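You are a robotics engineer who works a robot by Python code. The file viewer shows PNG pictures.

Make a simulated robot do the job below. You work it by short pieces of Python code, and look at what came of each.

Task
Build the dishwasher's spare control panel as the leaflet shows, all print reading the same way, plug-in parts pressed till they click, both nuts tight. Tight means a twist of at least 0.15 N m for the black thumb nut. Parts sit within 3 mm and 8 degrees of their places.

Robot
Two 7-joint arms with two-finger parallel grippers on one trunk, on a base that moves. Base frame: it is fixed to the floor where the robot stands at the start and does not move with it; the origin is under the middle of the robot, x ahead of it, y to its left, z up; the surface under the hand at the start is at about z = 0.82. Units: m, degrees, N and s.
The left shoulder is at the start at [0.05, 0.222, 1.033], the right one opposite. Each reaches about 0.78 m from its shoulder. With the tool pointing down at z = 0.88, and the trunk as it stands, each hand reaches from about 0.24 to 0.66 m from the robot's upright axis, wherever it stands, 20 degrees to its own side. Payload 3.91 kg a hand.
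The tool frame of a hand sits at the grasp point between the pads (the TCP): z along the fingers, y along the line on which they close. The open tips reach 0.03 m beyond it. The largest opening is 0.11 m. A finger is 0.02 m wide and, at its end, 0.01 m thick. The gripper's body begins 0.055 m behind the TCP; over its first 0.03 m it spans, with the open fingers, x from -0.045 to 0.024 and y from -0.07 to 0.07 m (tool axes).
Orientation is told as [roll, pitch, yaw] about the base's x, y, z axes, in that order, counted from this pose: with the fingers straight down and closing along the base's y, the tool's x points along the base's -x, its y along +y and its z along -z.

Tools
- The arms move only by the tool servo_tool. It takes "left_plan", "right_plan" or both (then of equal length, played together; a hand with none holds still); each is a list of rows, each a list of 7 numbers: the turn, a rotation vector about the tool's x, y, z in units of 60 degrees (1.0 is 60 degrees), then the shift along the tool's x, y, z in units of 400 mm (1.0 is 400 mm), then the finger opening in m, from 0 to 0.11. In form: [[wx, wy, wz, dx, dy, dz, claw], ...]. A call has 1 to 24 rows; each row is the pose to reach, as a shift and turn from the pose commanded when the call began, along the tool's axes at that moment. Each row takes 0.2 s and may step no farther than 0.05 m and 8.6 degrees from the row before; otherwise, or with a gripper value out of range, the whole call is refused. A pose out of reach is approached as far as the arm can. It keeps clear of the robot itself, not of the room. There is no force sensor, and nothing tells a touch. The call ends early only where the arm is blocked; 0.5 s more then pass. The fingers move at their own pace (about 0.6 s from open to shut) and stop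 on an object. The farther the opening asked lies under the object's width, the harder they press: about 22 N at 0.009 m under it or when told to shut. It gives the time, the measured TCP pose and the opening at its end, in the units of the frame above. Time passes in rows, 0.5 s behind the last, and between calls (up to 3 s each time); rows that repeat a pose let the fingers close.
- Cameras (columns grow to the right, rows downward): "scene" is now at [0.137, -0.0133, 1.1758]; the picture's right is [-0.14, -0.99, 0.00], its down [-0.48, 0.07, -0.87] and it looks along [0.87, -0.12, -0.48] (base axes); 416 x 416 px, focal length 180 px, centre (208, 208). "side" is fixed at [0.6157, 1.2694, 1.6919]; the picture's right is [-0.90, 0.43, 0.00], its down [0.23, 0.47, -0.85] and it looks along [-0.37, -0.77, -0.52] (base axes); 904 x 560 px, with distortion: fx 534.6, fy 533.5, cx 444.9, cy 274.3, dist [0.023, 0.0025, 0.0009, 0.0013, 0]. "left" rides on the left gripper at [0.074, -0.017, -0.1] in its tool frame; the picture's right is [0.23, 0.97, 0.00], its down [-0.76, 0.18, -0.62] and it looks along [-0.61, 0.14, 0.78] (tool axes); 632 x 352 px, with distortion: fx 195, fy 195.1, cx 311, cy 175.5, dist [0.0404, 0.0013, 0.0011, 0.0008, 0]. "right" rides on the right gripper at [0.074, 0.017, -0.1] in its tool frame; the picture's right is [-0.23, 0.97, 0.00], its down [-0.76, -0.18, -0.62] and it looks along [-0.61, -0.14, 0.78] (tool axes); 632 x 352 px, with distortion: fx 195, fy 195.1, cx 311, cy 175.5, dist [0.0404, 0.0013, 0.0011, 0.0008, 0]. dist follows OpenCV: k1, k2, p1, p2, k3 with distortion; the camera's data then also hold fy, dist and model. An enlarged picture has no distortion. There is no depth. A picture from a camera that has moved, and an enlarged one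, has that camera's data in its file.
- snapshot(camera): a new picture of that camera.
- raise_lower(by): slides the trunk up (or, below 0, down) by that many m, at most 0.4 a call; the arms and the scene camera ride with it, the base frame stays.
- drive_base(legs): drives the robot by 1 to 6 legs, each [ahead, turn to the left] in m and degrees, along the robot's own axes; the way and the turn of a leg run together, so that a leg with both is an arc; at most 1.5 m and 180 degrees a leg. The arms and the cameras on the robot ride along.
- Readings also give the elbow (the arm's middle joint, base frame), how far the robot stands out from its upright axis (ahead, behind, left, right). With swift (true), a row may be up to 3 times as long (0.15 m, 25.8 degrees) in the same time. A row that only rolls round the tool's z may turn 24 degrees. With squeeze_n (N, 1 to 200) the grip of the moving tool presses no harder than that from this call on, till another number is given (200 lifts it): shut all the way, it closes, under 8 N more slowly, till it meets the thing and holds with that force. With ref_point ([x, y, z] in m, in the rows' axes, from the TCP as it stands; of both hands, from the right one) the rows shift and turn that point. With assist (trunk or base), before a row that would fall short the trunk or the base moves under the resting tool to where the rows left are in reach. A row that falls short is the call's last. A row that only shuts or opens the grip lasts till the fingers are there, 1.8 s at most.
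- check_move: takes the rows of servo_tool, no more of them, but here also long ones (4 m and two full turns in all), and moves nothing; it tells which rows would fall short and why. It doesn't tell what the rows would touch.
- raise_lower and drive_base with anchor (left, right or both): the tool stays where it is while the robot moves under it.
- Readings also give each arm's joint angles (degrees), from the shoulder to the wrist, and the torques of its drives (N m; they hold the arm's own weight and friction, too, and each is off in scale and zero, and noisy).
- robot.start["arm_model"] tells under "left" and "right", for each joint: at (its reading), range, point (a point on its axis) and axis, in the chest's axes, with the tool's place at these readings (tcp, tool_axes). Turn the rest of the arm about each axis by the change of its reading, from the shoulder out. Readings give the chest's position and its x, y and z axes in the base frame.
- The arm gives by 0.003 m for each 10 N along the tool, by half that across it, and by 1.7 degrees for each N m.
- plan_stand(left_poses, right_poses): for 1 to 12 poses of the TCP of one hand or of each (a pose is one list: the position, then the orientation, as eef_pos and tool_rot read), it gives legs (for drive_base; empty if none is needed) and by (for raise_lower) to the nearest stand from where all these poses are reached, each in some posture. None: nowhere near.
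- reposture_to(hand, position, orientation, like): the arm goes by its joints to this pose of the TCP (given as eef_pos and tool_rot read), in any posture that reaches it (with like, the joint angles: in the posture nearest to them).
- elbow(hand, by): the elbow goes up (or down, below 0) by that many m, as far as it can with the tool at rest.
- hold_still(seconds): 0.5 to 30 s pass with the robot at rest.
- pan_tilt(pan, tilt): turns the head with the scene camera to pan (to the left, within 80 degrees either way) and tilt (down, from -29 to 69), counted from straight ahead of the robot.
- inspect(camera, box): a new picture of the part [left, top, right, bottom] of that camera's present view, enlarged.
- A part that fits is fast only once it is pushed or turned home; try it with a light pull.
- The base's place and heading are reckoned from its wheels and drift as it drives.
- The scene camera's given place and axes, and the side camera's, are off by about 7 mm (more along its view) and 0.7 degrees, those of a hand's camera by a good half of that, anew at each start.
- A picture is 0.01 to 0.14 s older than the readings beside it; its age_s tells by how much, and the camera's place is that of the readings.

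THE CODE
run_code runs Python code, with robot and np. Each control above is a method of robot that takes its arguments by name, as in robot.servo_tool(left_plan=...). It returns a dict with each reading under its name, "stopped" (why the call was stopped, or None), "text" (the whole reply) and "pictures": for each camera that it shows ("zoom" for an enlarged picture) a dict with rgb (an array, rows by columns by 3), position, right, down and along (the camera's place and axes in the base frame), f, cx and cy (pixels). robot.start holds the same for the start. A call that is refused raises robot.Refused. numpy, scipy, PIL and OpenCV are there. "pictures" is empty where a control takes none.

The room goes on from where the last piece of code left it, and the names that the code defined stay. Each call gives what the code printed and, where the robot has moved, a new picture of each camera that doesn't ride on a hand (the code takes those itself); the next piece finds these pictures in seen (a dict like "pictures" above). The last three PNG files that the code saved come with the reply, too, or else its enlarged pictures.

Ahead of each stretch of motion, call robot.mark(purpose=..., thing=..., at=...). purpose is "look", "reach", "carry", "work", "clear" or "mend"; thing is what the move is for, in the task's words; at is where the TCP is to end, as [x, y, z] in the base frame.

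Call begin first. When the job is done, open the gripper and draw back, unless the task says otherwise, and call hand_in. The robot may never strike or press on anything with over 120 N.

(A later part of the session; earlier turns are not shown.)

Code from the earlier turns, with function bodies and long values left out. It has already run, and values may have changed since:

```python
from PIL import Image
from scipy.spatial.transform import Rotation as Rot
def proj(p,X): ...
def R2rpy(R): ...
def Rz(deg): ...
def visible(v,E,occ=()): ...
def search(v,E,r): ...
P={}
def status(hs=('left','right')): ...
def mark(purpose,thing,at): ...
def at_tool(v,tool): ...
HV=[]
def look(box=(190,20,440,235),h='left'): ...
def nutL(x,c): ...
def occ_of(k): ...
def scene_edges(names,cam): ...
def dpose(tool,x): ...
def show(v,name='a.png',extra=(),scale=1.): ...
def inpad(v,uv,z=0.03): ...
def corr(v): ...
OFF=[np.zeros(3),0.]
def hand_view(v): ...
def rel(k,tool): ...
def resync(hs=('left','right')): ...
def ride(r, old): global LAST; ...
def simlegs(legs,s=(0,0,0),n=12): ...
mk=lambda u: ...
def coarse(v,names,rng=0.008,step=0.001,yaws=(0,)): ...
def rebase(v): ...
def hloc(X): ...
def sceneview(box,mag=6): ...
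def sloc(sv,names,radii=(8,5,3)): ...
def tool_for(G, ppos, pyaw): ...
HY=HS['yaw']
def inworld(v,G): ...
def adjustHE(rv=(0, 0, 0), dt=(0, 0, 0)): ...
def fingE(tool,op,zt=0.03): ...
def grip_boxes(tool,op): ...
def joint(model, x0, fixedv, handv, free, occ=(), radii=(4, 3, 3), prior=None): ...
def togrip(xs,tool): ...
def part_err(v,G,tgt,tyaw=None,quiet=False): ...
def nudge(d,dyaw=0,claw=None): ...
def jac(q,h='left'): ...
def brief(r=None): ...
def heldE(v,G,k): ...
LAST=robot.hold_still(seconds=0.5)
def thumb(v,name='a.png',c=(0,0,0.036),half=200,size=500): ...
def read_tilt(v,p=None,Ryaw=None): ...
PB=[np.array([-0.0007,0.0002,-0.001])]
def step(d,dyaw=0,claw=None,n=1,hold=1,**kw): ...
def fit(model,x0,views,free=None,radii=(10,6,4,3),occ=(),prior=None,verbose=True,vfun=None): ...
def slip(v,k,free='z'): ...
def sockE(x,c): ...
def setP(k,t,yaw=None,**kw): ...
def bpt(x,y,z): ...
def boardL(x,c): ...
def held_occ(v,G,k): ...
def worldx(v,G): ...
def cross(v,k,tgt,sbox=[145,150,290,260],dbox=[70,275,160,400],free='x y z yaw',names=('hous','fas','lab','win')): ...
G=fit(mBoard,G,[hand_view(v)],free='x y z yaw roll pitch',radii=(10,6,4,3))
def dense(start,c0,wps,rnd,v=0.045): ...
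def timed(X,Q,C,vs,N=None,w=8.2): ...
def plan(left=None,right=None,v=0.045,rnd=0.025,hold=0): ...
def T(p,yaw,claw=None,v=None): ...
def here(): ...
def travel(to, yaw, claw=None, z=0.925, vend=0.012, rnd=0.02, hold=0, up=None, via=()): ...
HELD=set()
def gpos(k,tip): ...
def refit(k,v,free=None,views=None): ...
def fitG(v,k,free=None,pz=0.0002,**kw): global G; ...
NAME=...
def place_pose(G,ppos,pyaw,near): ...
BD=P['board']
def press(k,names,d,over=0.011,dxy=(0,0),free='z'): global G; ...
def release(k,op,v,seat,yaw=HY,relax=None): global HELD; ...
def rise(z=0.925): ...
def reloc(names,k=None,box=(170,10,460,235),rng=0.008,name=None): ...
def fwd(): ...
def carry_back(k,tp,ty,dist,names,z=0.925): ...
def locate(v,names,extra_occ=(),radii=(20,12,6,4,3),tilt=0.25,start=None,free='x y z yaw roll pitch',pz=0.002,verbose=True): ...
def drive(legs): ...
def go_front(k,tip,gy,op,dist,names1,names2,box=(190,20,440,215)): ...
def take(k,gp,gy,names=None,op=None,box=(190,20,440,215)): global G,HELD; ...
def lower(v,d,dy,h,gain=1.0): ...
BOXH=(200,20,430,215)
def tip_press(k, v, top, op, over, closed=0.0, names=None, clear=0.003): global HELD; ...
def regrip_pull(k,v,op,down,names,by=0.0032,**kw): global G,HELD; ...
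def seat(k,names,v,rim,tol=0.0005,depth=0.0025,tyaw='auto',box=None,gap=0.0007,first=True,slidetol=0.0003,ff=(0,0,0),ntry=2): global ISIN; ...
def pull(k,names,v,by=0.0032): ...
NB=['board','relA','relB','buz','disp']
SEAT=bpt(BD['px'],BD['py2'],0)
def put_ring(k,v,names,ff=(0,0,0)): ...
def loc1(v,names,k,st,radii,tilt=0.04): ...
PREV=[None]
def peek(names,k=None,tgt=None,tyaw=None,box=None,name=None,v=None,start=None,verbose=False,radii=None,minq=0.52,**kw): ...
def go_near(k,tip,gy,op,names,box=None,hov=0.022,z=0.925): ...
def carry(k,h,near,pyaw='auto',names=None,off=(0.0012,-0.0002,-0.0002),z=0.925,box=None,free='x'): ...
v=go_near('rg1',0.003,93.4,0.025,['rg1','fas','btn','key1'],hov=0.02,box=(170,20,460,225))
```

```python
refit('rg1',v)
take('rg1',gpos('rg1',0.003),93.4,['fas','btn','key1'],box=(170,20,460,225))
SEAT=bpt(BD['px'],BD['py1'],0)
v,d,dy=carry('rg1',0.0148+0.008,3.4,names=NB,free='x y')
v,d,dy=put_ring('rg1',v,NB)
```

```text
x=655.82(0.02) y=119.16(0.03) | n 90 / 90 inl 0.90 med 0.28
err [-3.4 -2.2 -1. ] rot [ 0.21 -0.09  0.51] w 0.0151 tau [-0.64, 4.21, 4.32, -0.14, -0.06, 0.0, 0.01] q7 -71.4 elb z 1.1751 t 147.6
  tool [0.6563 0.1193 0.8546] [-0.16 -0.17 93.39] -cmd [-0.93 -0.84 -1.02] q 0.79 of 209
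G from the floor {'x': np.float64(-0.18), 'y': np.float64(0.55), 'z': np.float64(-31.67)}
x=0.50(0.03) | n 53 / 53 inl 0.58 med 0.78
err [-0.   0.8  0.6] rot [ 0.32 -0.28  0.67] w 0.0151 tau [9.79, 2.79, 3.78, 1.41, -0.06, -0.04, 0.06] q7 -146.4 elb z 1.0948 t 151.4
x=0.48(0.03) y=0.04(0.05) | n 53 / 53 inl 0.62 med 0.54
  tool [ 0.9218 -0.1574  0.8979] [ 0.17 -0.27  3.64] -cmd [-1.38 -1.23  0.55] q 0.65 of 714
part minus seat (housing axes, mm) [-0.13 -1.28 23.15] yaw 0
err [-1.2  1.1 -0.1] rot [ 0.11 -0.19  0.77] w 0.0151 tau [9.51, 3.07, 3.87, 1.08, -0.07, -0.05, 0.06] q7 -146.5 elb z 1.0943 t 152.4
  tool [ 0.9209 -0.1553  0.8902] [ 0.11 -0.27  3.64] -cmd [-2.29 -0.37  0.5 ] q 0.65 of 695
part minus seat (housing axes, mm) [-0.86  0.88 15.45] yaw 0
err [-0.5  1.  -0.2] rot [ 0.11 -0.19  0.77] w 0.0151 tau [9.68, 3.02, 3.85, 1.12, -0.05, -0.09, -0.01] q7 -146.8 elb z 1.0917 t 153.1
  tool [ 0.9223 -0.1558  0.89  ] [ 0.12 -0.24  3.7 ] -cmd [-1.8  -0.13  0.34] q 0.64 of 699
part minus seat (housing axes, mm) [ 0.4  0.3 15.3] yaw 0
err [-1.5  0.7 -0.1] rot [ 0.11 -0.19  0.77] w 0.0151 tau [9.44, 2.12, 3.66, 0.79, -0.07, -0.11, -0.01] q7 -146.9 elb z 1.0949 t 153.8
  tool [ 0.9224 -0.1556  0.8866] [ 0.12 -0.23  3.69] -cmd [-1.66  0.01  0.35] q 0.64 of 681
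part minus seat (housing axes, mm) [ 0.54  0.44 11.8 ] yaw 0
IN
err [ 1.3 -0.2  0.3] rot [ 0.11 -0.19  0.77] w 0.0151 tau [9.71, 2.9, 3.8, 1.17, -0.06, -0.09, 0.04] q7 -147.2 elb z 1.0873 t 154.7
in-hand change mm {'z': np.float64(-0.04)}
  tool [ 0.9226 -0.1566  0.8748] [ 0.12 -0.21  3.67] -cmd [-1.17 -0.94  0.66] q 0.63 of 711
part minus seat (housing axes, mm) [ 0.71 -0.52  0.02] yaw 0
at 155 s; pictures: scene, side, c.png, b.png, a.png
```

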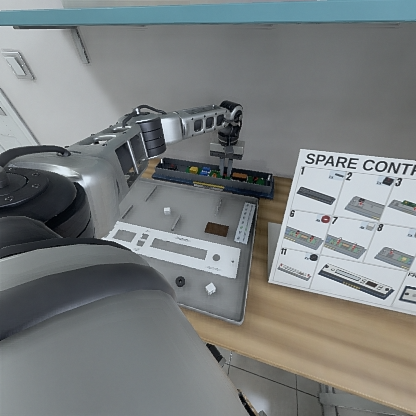

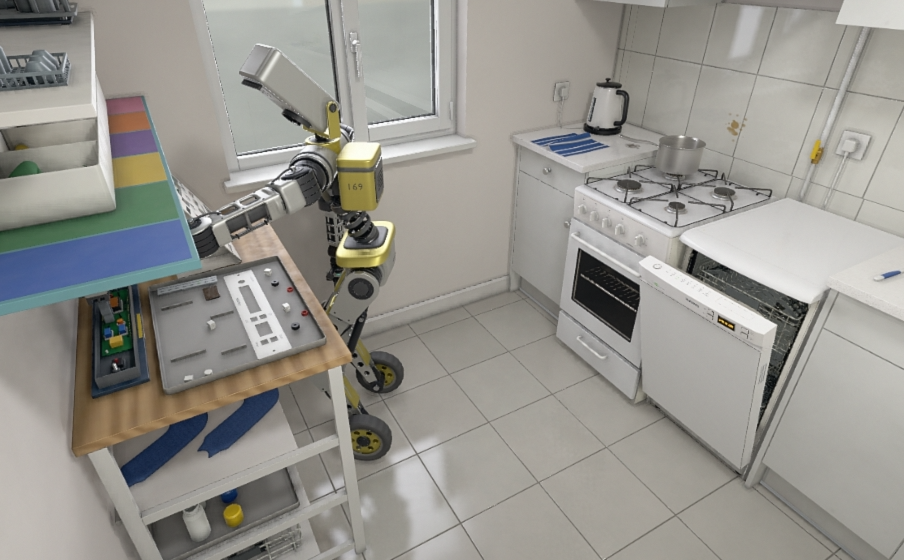

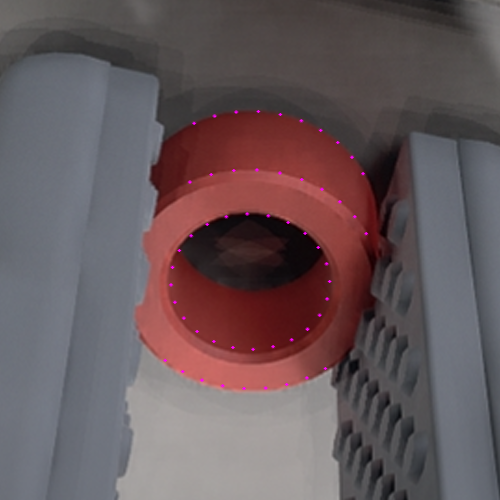

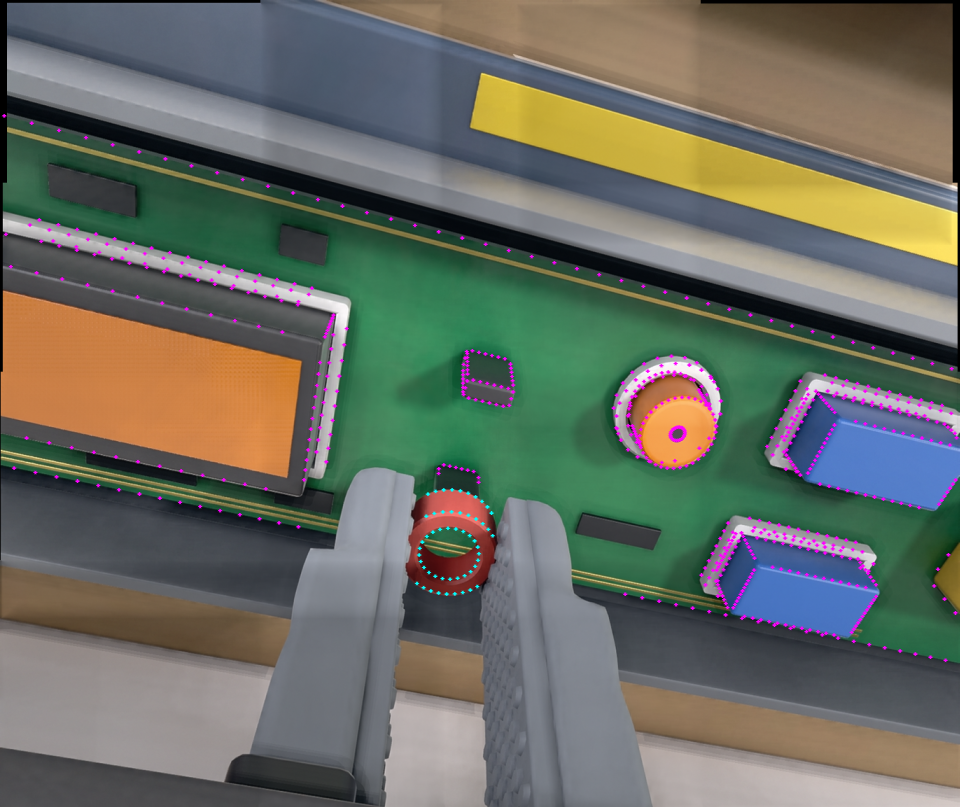

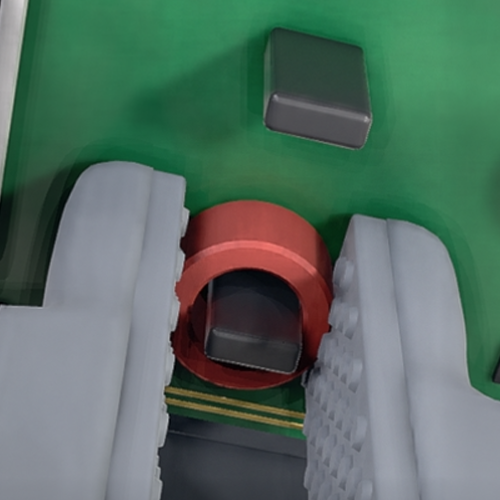

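```python
def go_front(k,tip,gy,op,dist,names1,names2,box=(190,20,440,215),dx=0.0,hov=0.022):
    gp=gpos(k,tip)+Rz(HY)@np.array([dx,0,0]); mark('reach',NAME[k],gp+[0,0,hov])
    drive([[-dist,0]]); v=reloc(names1,rng=0.009,name='b.png'); PREV[0]=None
    travel(gp+[0,0,hov],gy,op); brief()
    return peek(names2,box=box,name='a.png')
OFF[:]=[np.array([0.0015,0.0005,0.0]),0.]
release('rg1',0.022,v,SEAT,relax=0); rise()
v=go_front('rg4',0.0035,3.4,0.024,0.20,['hous','key2','fas','win','board'],['rg4','key3','fas','nut1'],dx=0.003)
```

```text
base [0.0545, -0.1964, -28.5] chest [0.0542, -0.1974, 1.1347]
coarse 108.6380881765036 (np.float64(0.0009999999999999922), np.float64(0.005999999999999988), 0.7)
x=-0.76(0.13) y=-0.70(0.23) z=1.21(0.31) yaw=-0.32(0.15) roll=0.01(0.05) pitch=-0.03(0.05) | n 102 / 124 inl 0.66 med 0.73
  tool [ 0.7471 -0.0575  0.9242] [ 0.11 -0.2   4.08] -cmd [0.24 5.3  1.21] good 64/124
base in world [ 0.0581 -0.2103] dz -0.0 dyaw 0.64
err [-1.3 -1.2  0.1] rot [ 0.12 -0.29  0.34] w 0.0237 tau [1.84, 4.29, 3.85, 0.6, 0.01, 0.1, 0.09] q7 -116.0 elb z 1.161 t 161.6
  tool [0.4553 0.0201 0.8776] [-0.   -0.22  2.73] -cmd [ 0.94  1.87 -0.6 ] q 0.75 of 199
at 162 s; pictures: scene, side, b.png, a.png
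```

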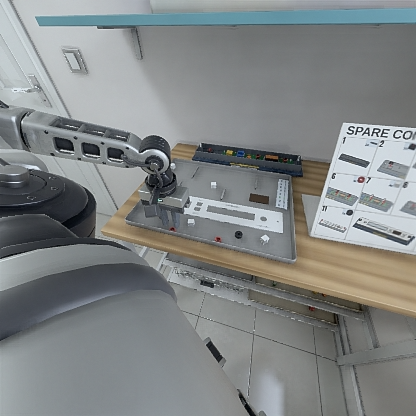

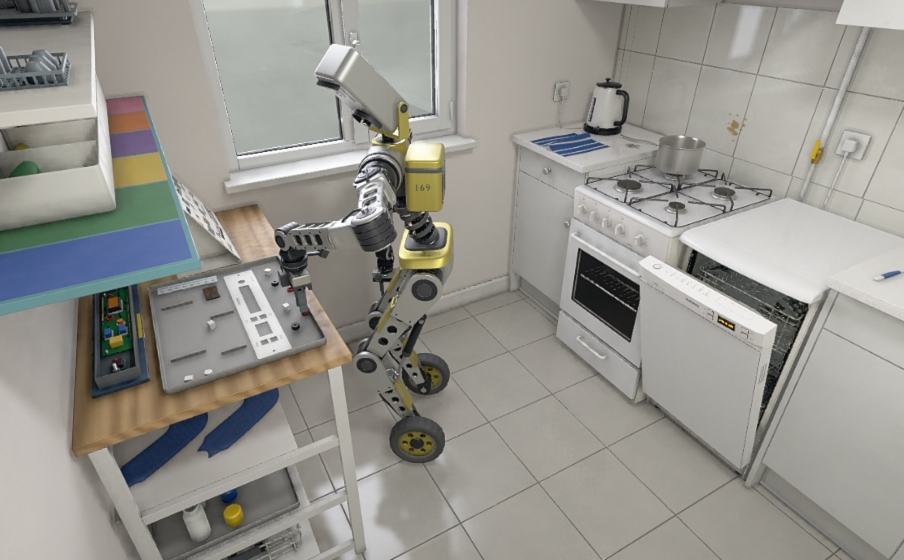

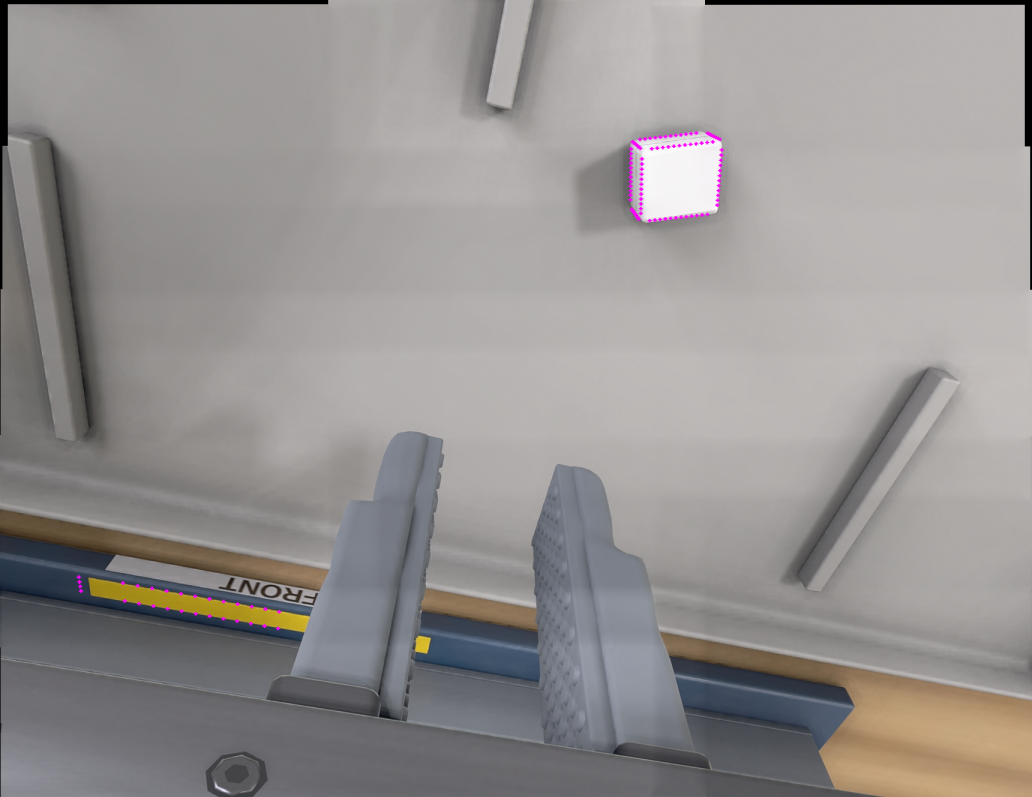

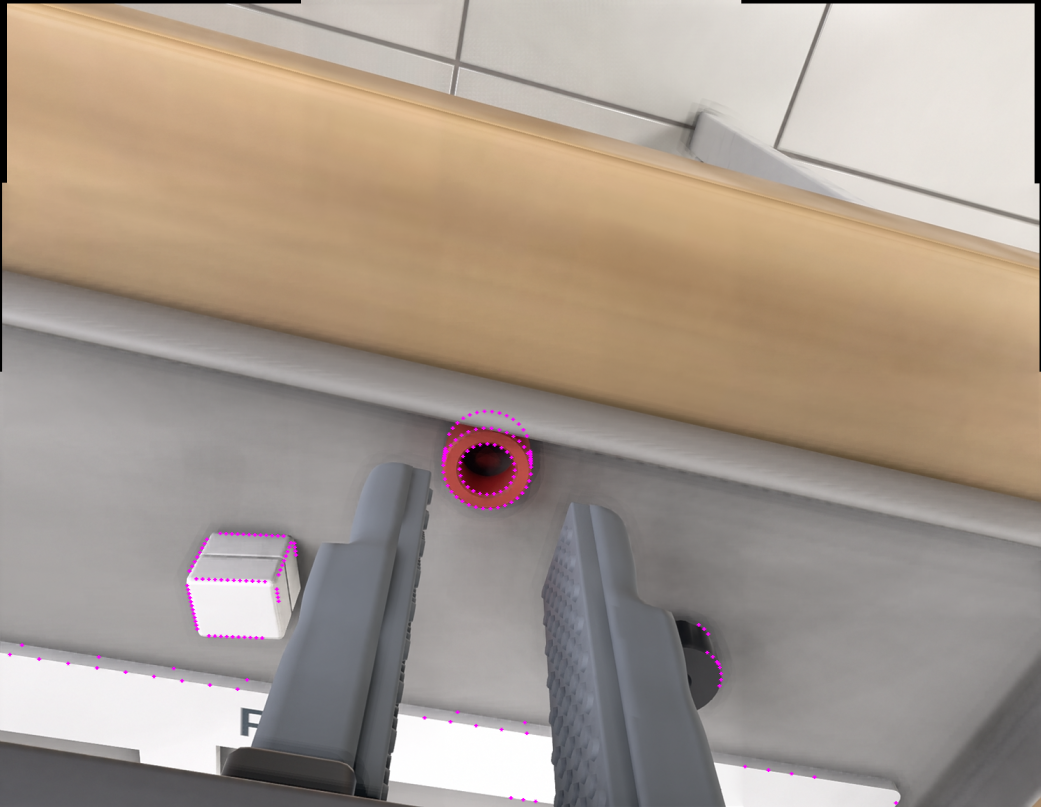

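```python
import inspect as _ins
status()
```

```text
left pos [0.452  0.0266 0.8783] rpy [0.1, -0.3, 3.1] err mm [-1.3 -1.2  0.1] rot [ 0.12 -0.29  0.34] w 0.0237 elbow [0.3007, 0.2582, 1.161] q [64.9, 104.6, -85.0, 135.0, -99.8, 71.9, -116.0]
right pos [ 0.0074 -0.5955  0.411 ] rpy [-0.2, 0.1, -118.6] err mm [0.1 0.5 1. ] rot [0.18 0.13 0.  ] w 0.0305 elbow [-0.0002, -0.5817, 0.889] q [21.7, 32.1, -124.1, 39.5, -125.5, 2.1, -26.0]
t 161.6 base [0.054, -0.1961, -28.5] chest [0.0552, -0.1967, 1.1355] stopped None
at 162 s; pictures: none, as the robot has not moved
```

```python
r=robot.snapshot(camera='scene'); Image.fromarray(r['pictures']['scene']['rgb']).resize((832,832)).save('a.png')
r=robot.snapshot(camera='side'); Image.fromarray(r['pictures']['side']['rgb']).save('b.png')
show(v,'c.png',scale=0.7)
```

```text
at 162 s; pictures: a.png, b.png, c.png
```

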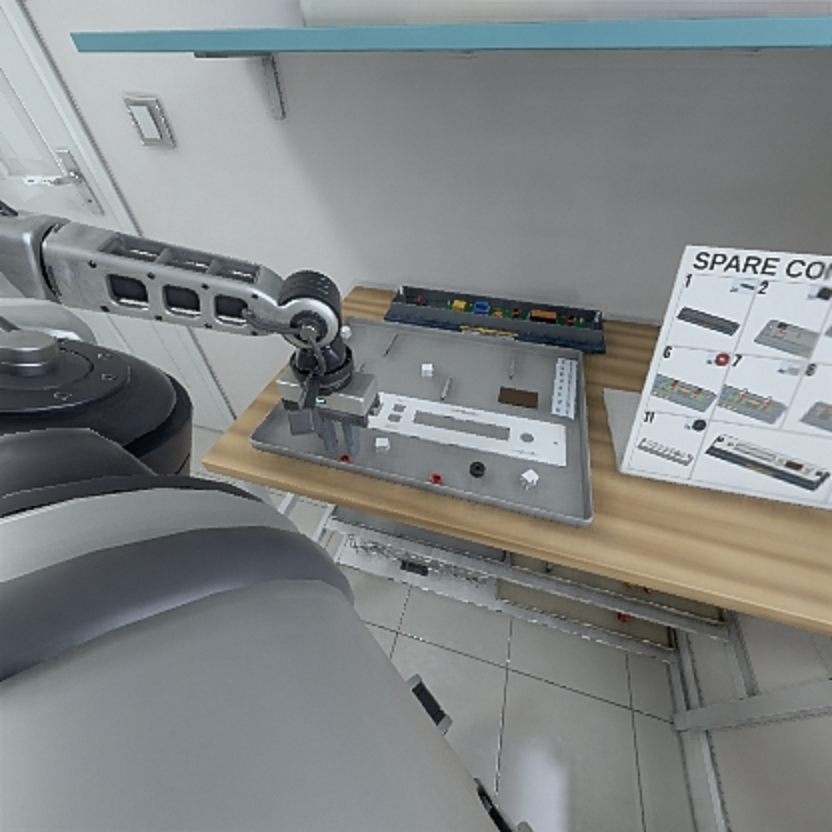

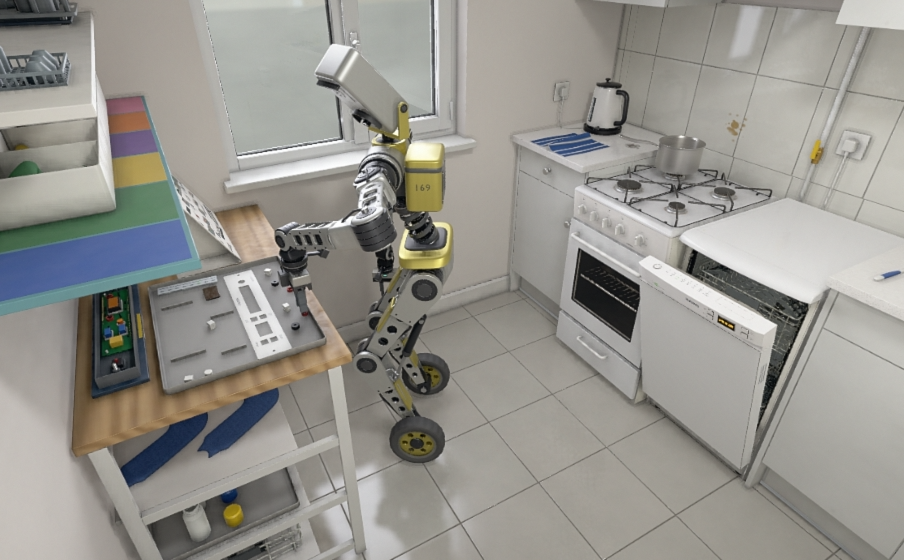

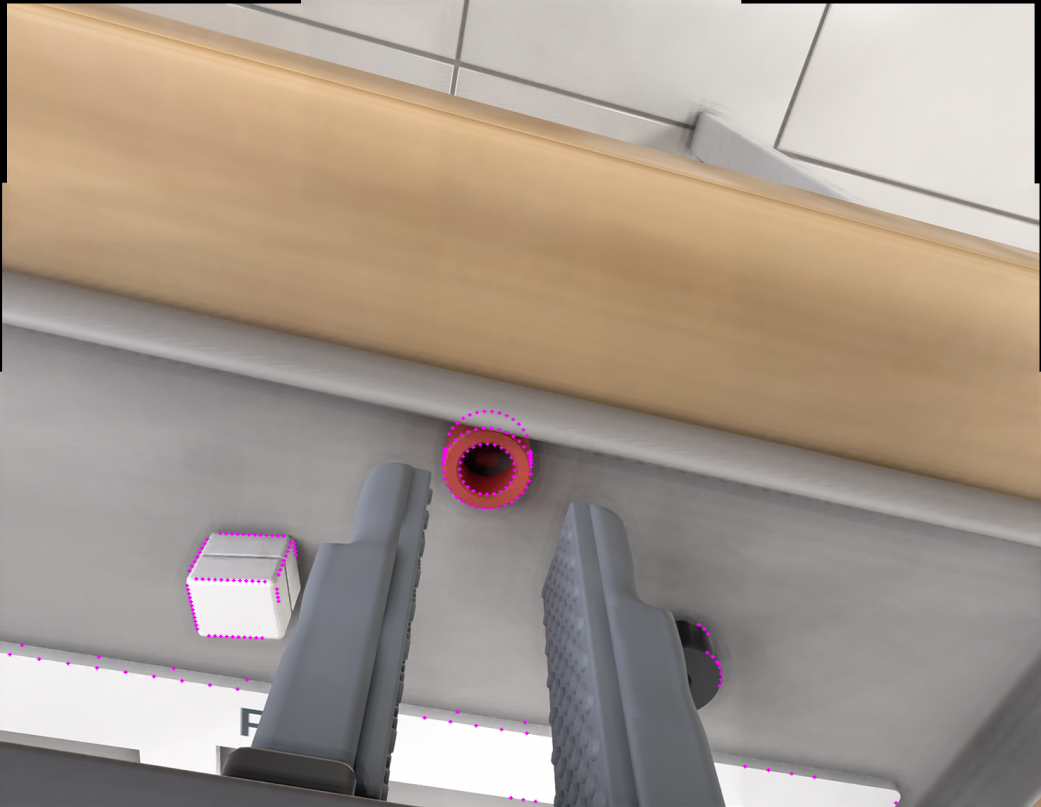

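```python
take('rg4', gpos('rg4',0.0035)+Rz(HY)@np.array([0.003,0,0]), 3.4, ['key3','fas','nut1'])
print(G)
```

```text
err [ 1.3 -1.9  0.1] rot [ 0.12 -0.29  0.57] w 0.0161 tau [1.31, 5.29, 3.81, 1.13, -0.08, 0.08, -0.03] q7 -113.2 elb z 1.1545 t 163.2
  tool [0.4548 0.0172 0.8572] [ 0.02 -0.29  3.83] -cmd [1.43 0.76 0.38] q 0.69 of 139
G from the floor {'x': np.float64(-3.58), 'y': np.float64(1.15), 'z': np.float64(-34.04)}
x=-3.13(0.03) | n 47 / 59 inl 0.66 med 0.75
{'x': np.float64(-0.003131972509187127), 'y': 0.0, 'z': np.float64(-0.03404194931689679), 'r': np.float64(0.00855234193467812), 'ri': np.float64(0.005374012231383104), 'H': np.float64(0.0078801128748353), 'yaw': 0}
at 163 s; pictures: scene, side, a.png, c.png
```

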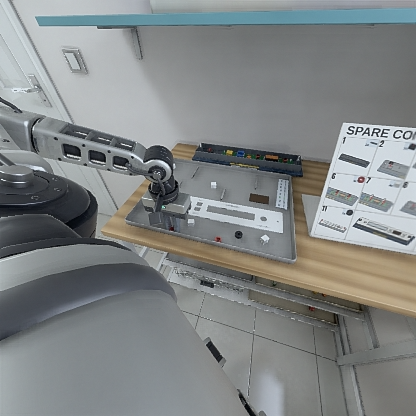

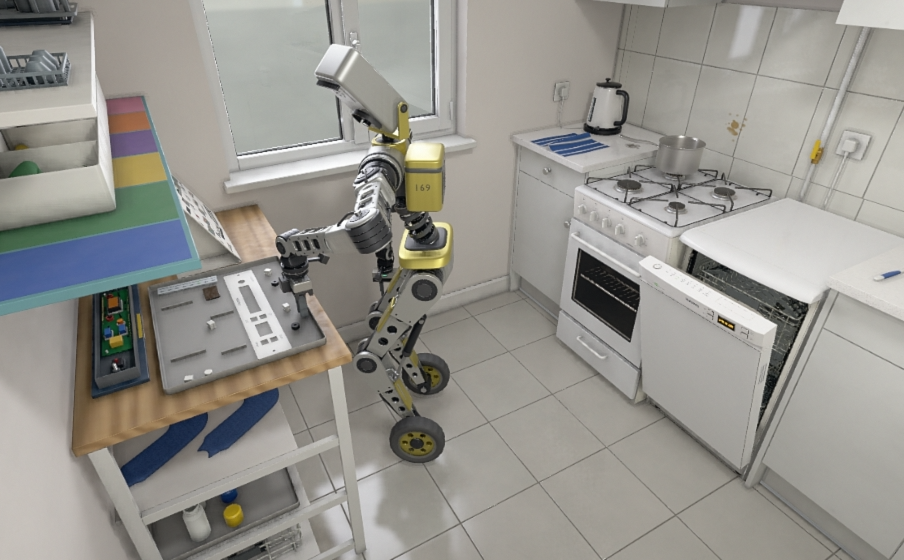

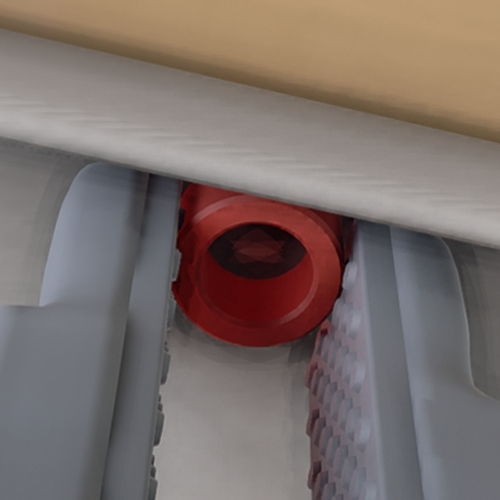

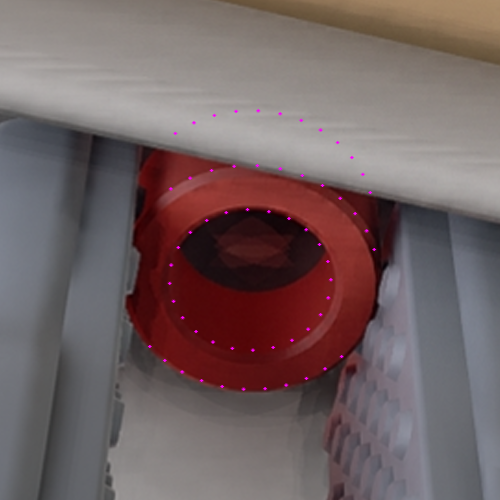

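```python
SEAT=bpt(-BD['px'],BD['py1'],0)
tp,ty=place_pose(G,SEAT+[0,0,0.016],None,3.4)
v=carry_back('rg4',tp,ty,0.20,['hous','board','relA','relB','buz','disp'])
fitG(v,'rg4','x y',radii=(8,5,3))
v,d,dy=peek(NB,'rg4',SEAT,None,v=v)
```

```text
base [0.2279, -0.2971, -28.9] chest [0.2297, -0.2942, 1.1344]
err [0.  0.  0.5] rot [-0.08 -0.4   1.04] w 0.0161 tau [8.96, 2.13, 4.37, 0.91, -0.06, 0.06, 0.01] q7 -141.2 elb z 1.1061 t 167.3
coarse 104.19875720287779 (np.float64(-0.001), np.float64(-0.004), 0)
x=0.05(0.04) y=0.48(0.04) z=-1.13(0.03) yaw=0.18(0.01) roll=0.02(0.02) pitch=-0.12(0.03) | n 1031 / 1113 inl 0.70 med 0.73
  tool [ 0.9008 -0.1605  0.9264] [-0.02 -0.48  3.18] -cmd [-0.95 -3.52 -1.13] good 712/1113
base in world [ 0.2322 -0.3147] dz -0.0011 dyaw 0.82
x=-3.10(0.04) y=0.34(0.04) | n 50 / 57 inl 0.50 med 1.20
  tool [ 0.9009 -0.1605  0.9263] [-0.   -0.42  3.21] -cmd [ 0.1  -0.01 -0.09] q 0.70 of 892
part minus seat (housing axes, mm) [-0.71 -2.91 49.12] yaw 0
at 167 s; pictures: scene, side, b.png, a.png
```

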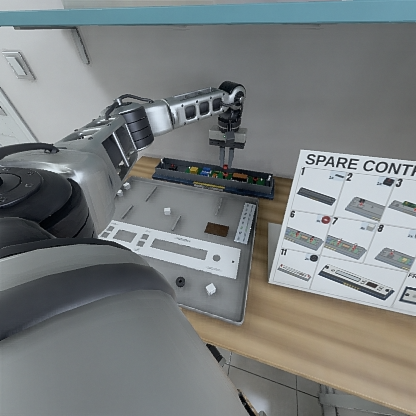

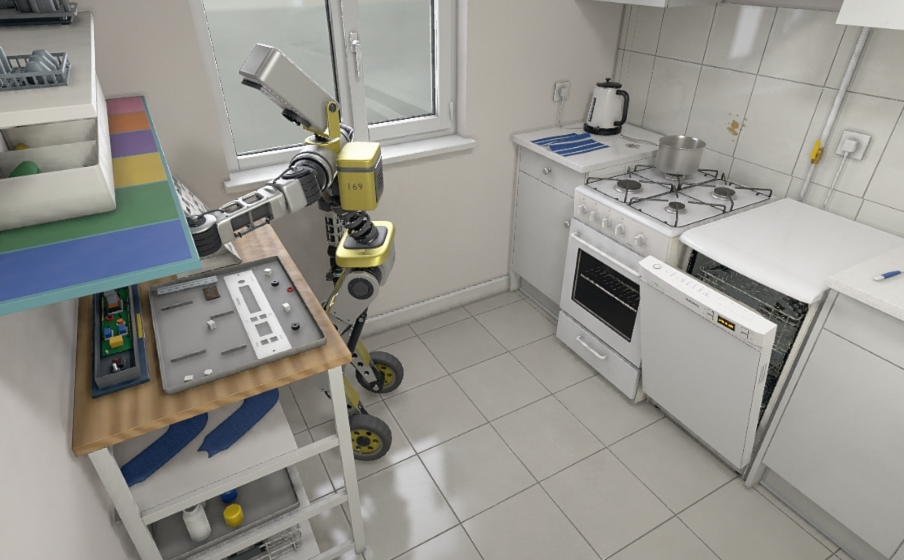

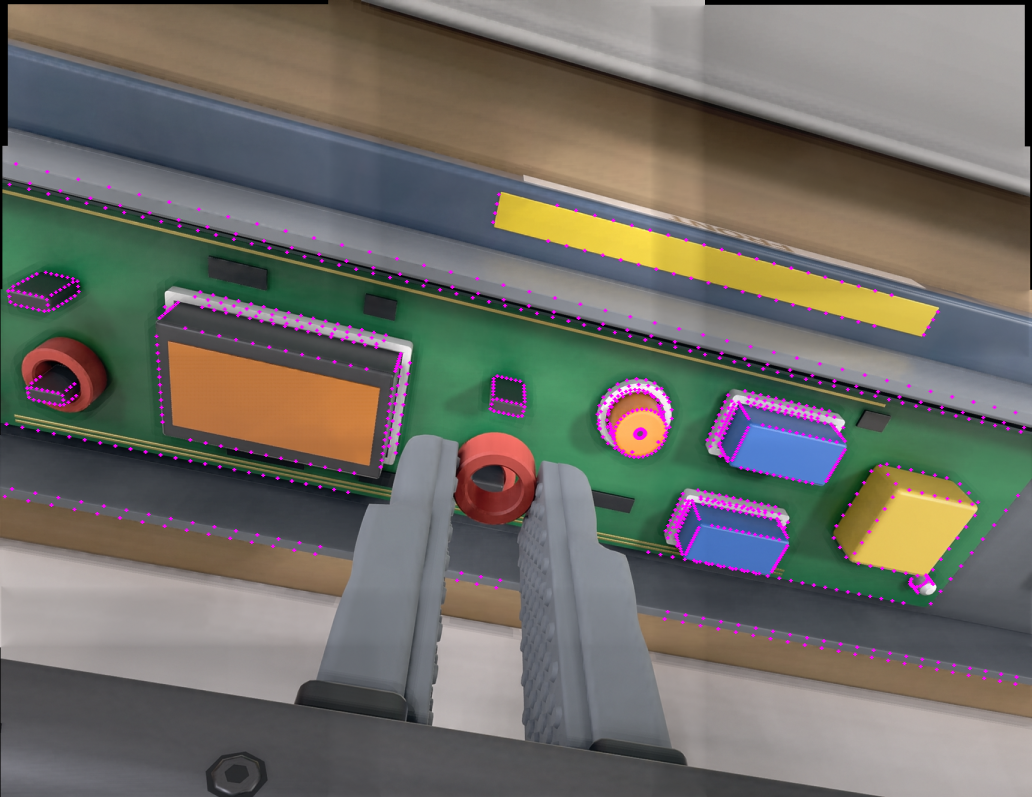

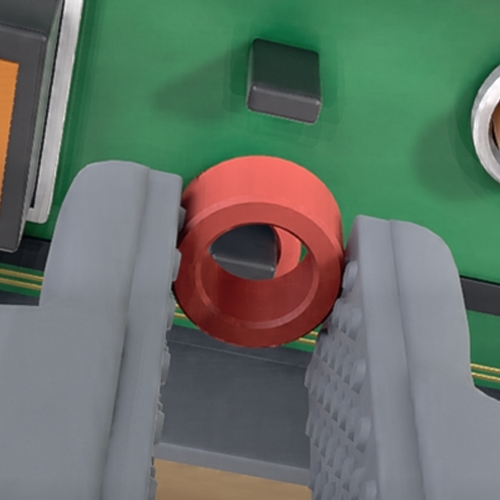

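```python
v,d,dy=put_ring('rg4',v,NB,ff=(-0.0006,0.0005,0.0006))
```

```text
err [ 0.2  1.8 -1.5] rot [-0.08 -0.4   1.04] w 0.0161 tau [8.86, 3.44, 4.51, 1.25, 0.02, -0.09, -0.01] q7 -142.0 elb z 1.0926 t 169.7
  tool [ 0.9021 -0.1567  0.8919] [-0.11 -0.39  3.18] -cmd [ 0.15  1.37 -0.24] q 0.64 of 692
part minus seat (housing axes, mm) [ 0.68  0.78 14.75] yaw 0
err [0.4 1.5 0. ] rot [-0.08 -0.4   1.04] w 0.0161 tau [9.1, 2.51, 4.41, 0.96, -0.04, -0.01, -0.01] q7 -141.8 elb z 1.0926 t 170.4
  tool [ 0.9015 -0.158   0.8918] [-0.02 -0.39  3.24] -cmd [ 0.06  0.77 -0.33] q 0.63 of 639
part minus seat (housing axes, mm) [-0.06 -0.47 14.65] yaw 0
err [0.1 0.5 0.6] rot [ 0.02 -0.4   1.04] w 0.0161 tau [8.83, 2.63, 3.85, 1.59, 0.13, 0.05, 0.11] q7 -141.7 elb z 1.089 t 171.3
  tool [ 0.9015 -0.1581  0.8903] [-0.02 -0.38  3.08] -cmd [0.07 0.71 1.02] q 0.64 of 630
part minus seat (housing axes, mm) [-0.06 -0.52 13.15] yaw 0
IN
err [-0.8  1.2 -0.3] rot [-0.08 -0.4   1.04] w 0.0161 tau [8.82, 3.74, 4.22, 1.18, 0.09, -0.03, -0.01] q7 -141.9 elb z 1.0876 t 172.4
in-hand change mm {'z': np.float64(-0.5)}
  tool [ 0.901  -0.1575  0.8758] [-0.02 -0.4   3.  ] -cmd [-0.43  1.26 -0.02] q 0.64 of 641
part minus seat (housing axes, mm) [-0.49  0.06 -1.34] yaw 0
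at 172 s; pictures: scene, side, a.png
```

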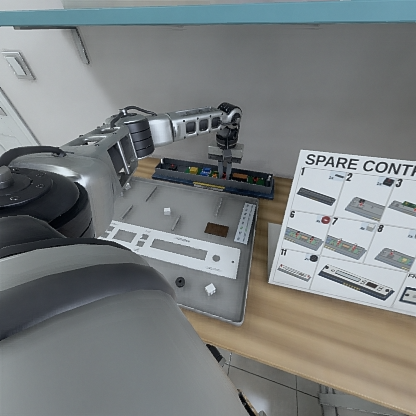

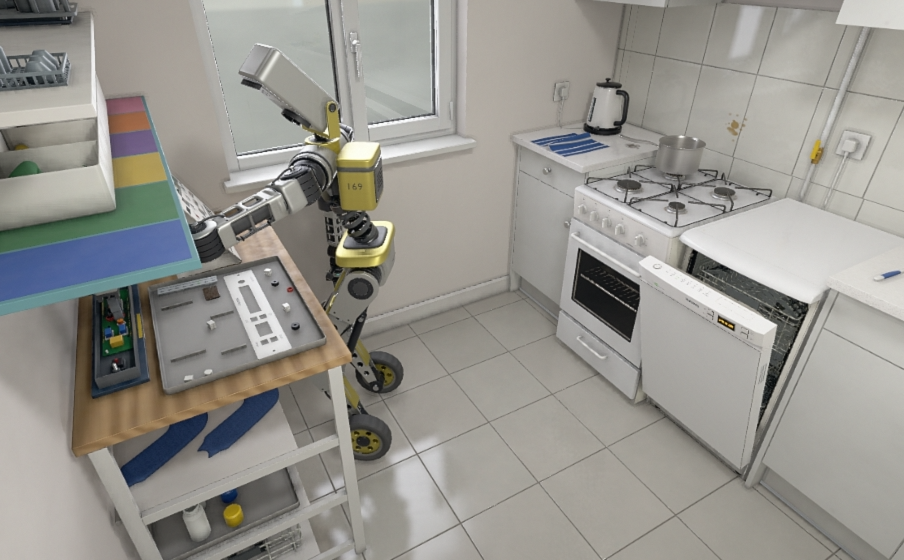

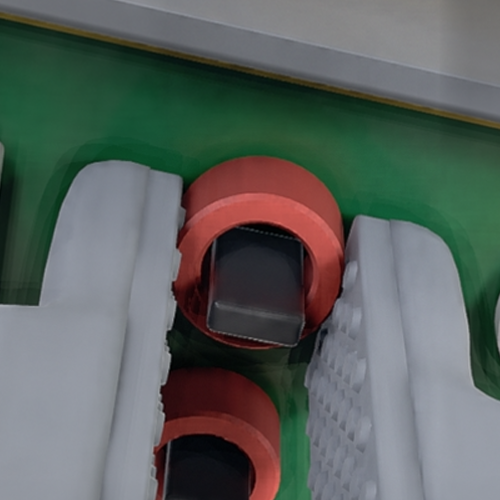

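```python
release('rg4',0.022,v,SEAT,relax=0); rise()
def go_front(k,tip,gy,op,dist,names1,names2,box=(190,20,440,215),dx=0.0,hov=0.022,box1=(70,5,520,215)):
    gp=gpos(k,tip)+Rz(HY)@np.array([dx,0,0]); mark('reach',NAME[k],gp+[0,0,hov])
    drive([[-dist,0]]); v=reloc(names1,box=box1,rng=0.009,name='b.png'); PREV[0]=None
    travel(gp+[0,0,hov],gy,op); brief()
    return peek(names2,box=box,name='a.png')
v=go_front('rg3',0.0035,3.4,0.024,0.19,['hous','key2','win','lab','fas'],['rg3','nut2','key3','fas'],dx=0.002,box=(160,20,470,215))
```

```text
base [0.0692, -0.2043, -28.6] chest [0.0684, -0.2055, 1.1355]
coarse 94.60722890100263 (np.float64(-6.938893903907228e-18), np.float64(0.0029999999999999905), -0.7)
x=-0.20(0.06) y=0.37(0.09) z=1.03(0.10) yaw=0.35(0.02) roll=0.02(0.04) pitch=-0.04(0.04) | n 163 / 200 inl 0.60 med 0.92
  tool [ 0.7346 -0.0677  0.9257] [ 0.06 -0.45  2.73] -cmd [-0.2   3.37  1.03] good 88/200
base in world [ 0.071  -0.2168] dz -0.0001 dyaw 0.47
err [ 3.1 -5.2 -0.8] rot [-0.19 -0.21  0.87] w 0.0231 tau [5.08, 3.45, 4.07, 1.28, 0.06, 0.09, -0.03] q7 -89.2 elb z 1.0928 t 179.2
  tool [ 0.4667 -0.1196  0.8767] [-0.21 -0.25  3.44] -cmd [ 1.94 -1.12 -1.53] q 0.75 of 310
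at 179 s; pictures: scene, side, b.png, a.png
```

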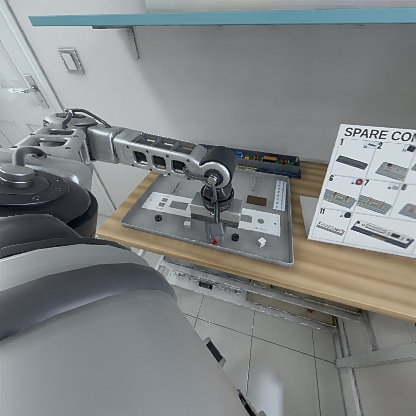

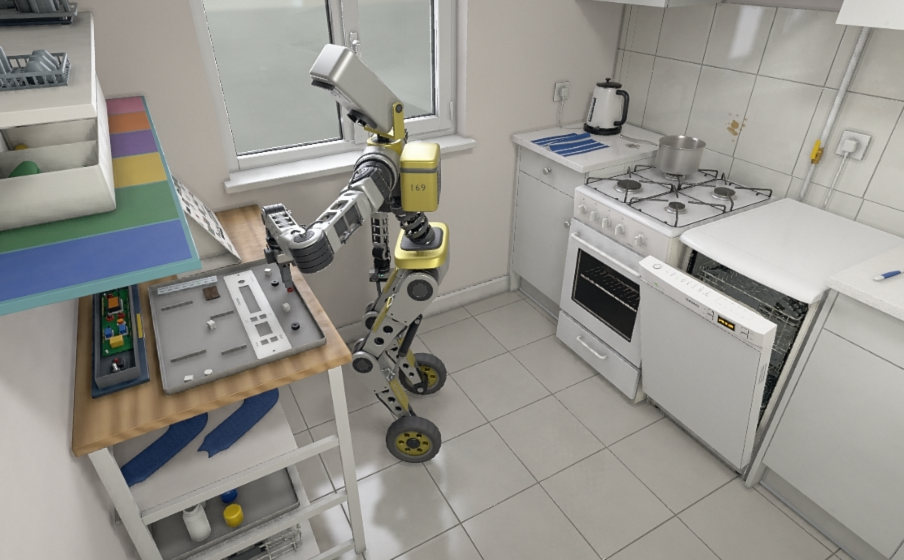

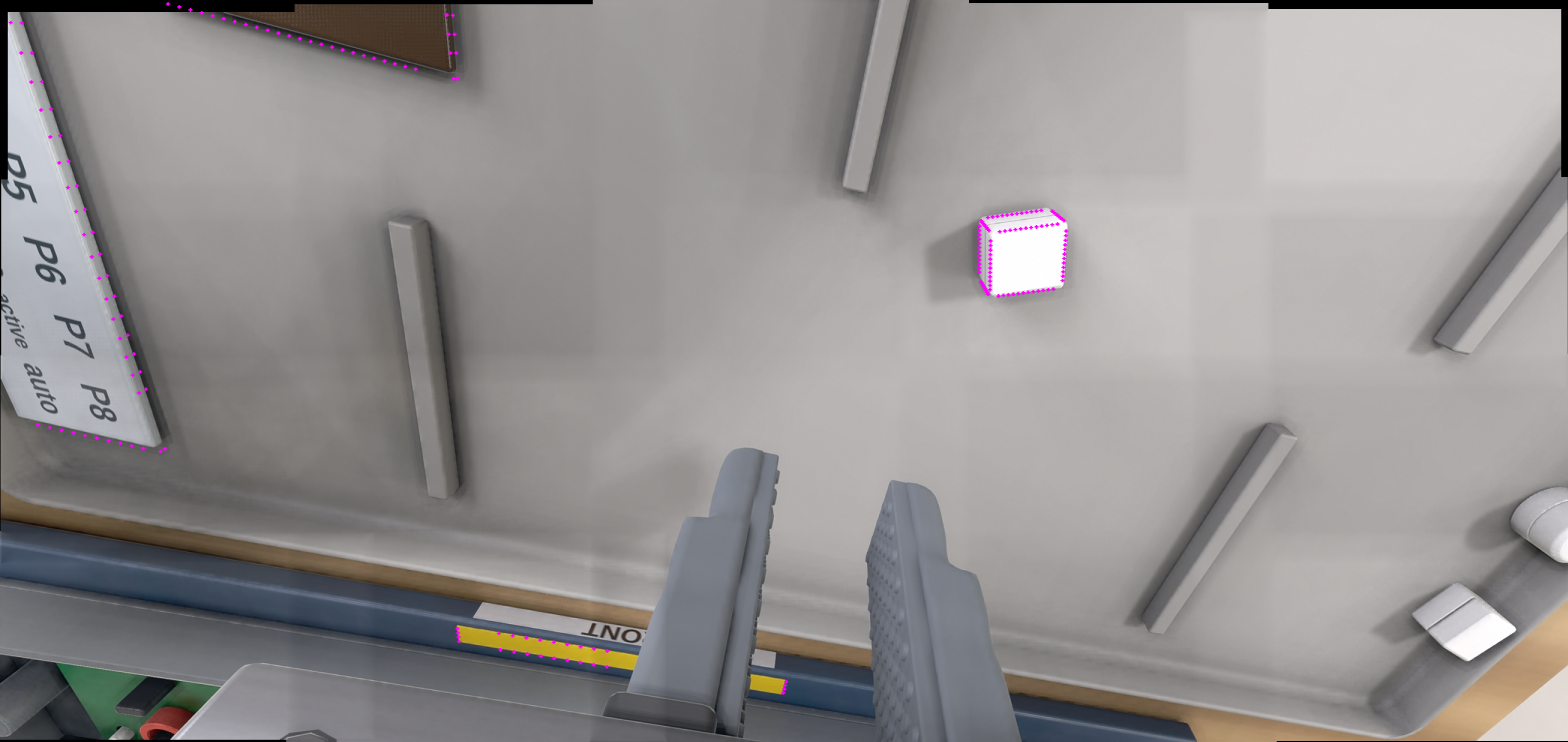

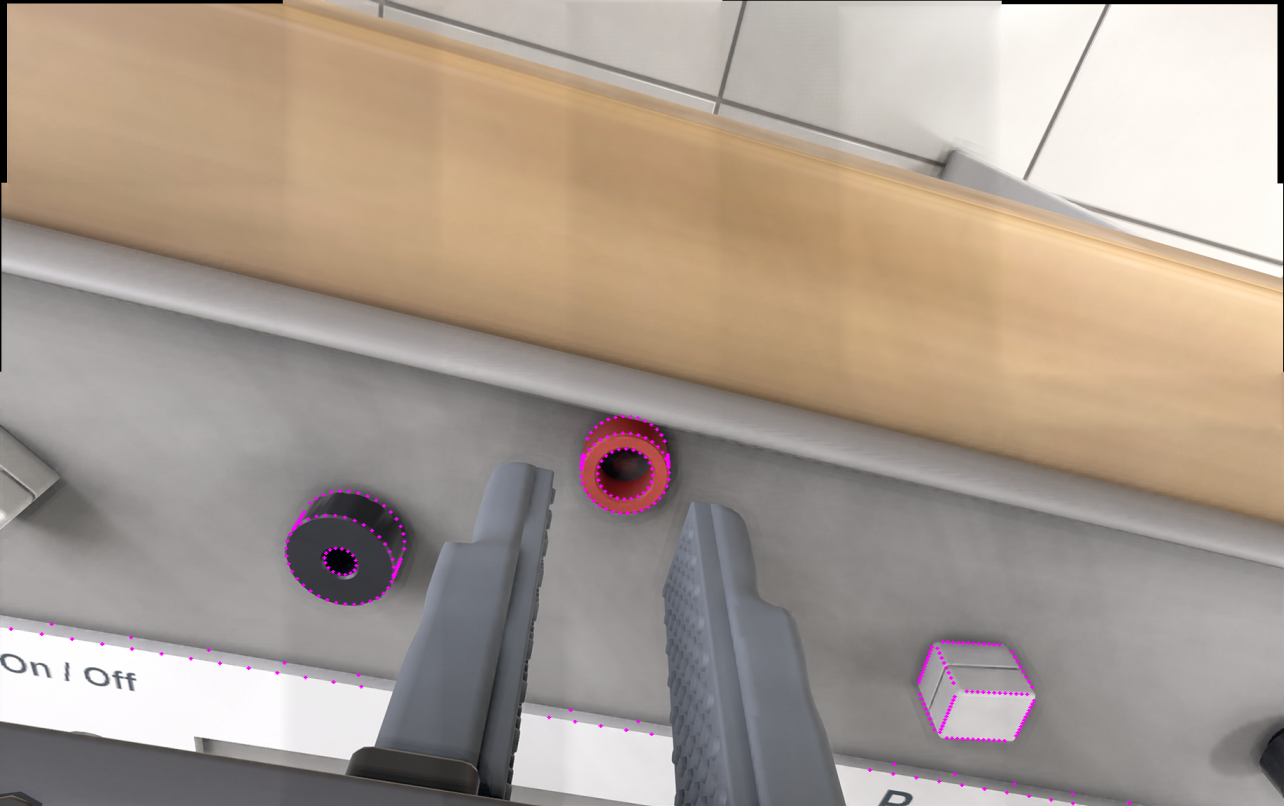

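```python
take('rg3', gpos('rg3',0.0035)+Rz(HY)@np.array([0.002,0,0]), 3.4, ['key3','fas','nut2'],box=(160,20,470,215))
print(G, LAST['left_grip_width'])
assert 0.014<LAST['left_grip_width']<0.018
SEAT=bpt(-BD['px'],BD['py2'],0)
tp,ty=place_pose(G,SEAT+[0,0,0.016],None,3.4)
v=carry_back('rg3',tp,ty,0.19,['hous','board','relA','relB','buz','disp','rg1','rg4'])
fitG(v,'rg3','x y',radii=(8,5,3))
NR=['board','buz','disp','rg1','rg4','rg2']
v,d,dy=peek(NR,'rg3',SEAT,None,v=v)
```

```text
err [ 2.3 -7.  -1.8] rot [-0.18 -0.31  0.91] w 0.0162 tau [4.47, 3.84, 3.86, 1.6, -0.06, -0.14, 0.01] q7 -88.7 elb z 1.0862 t 180.6
  tool [ 0.4642 -0.1199  0.856 ] [-0.17 -0.28  3.39] -cmd [ 1.39 -2.6  -1.77] q 0.59 of 168
G from the floor {'x': np.float64(-1.53), 'y': np.float64(1.54), 'z': np.float64(-33.22)}
x=-0.83(0.04) | n 34 / 58 inl 0.65 med 0.84
{'x': np.float64(-0.0008336552554730629), 'y': 0.0, 'z': np.float64(-0.03321559597109048), 'r': np.float64(0.008537636015082395), 'ri': np.float64(0.005380688861969091), 'H': np.float64(0.00788569970435938), 'yaw': 0} 0.0162
base [0.2305, -0.2956, -28.7] chest [0.229, -0.2954, 1.1343]
err [0.  0.  0.5] rot [-0.28 -0.32  0.97] w 0.0162 tau [10.85, 0.98, 3.86, 0.89, -0.02, 0.06, -0.02] q7 -134.2 elb z 1.1031 t 184.7
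coarse 102.5979251153793 (np.float64(0.0010000000000000009), np.float64(-0.001), 0)
x=-0.20(0.05) y=-0.05(0.04) z=-0.46(0.06) yaw=-0.01(0.02) roll=-0.02(0.02) pitch=-0.03(0.04) | n 806 / 917 inl 0.62 med 0.90
  tool [ 0.9043 -0.2712  0.9251] [-0.27 -0.28  3.29] -cmd [ 0.8  -1.05 -0.46] good 493/918
base in world [ 0.2339 -0.3077] dz -0.0006 dyaw 0.46
x=-0.95(0.04) y=0.13(0.06) | n 41 / 59 inl 0.63 med 1.06
  tool [ 0.9049 -0.2707  0.9244] [-0.21 -0.28  3.39] -cmd [ 0.56  0.43 -0.68] q 0.61 of 660
part minus seat (housing axes, mm) [-1.26  0.16 48.14] yaw 0
at 185 s; pictures: scene, side, c.png, b.png, a.png
```

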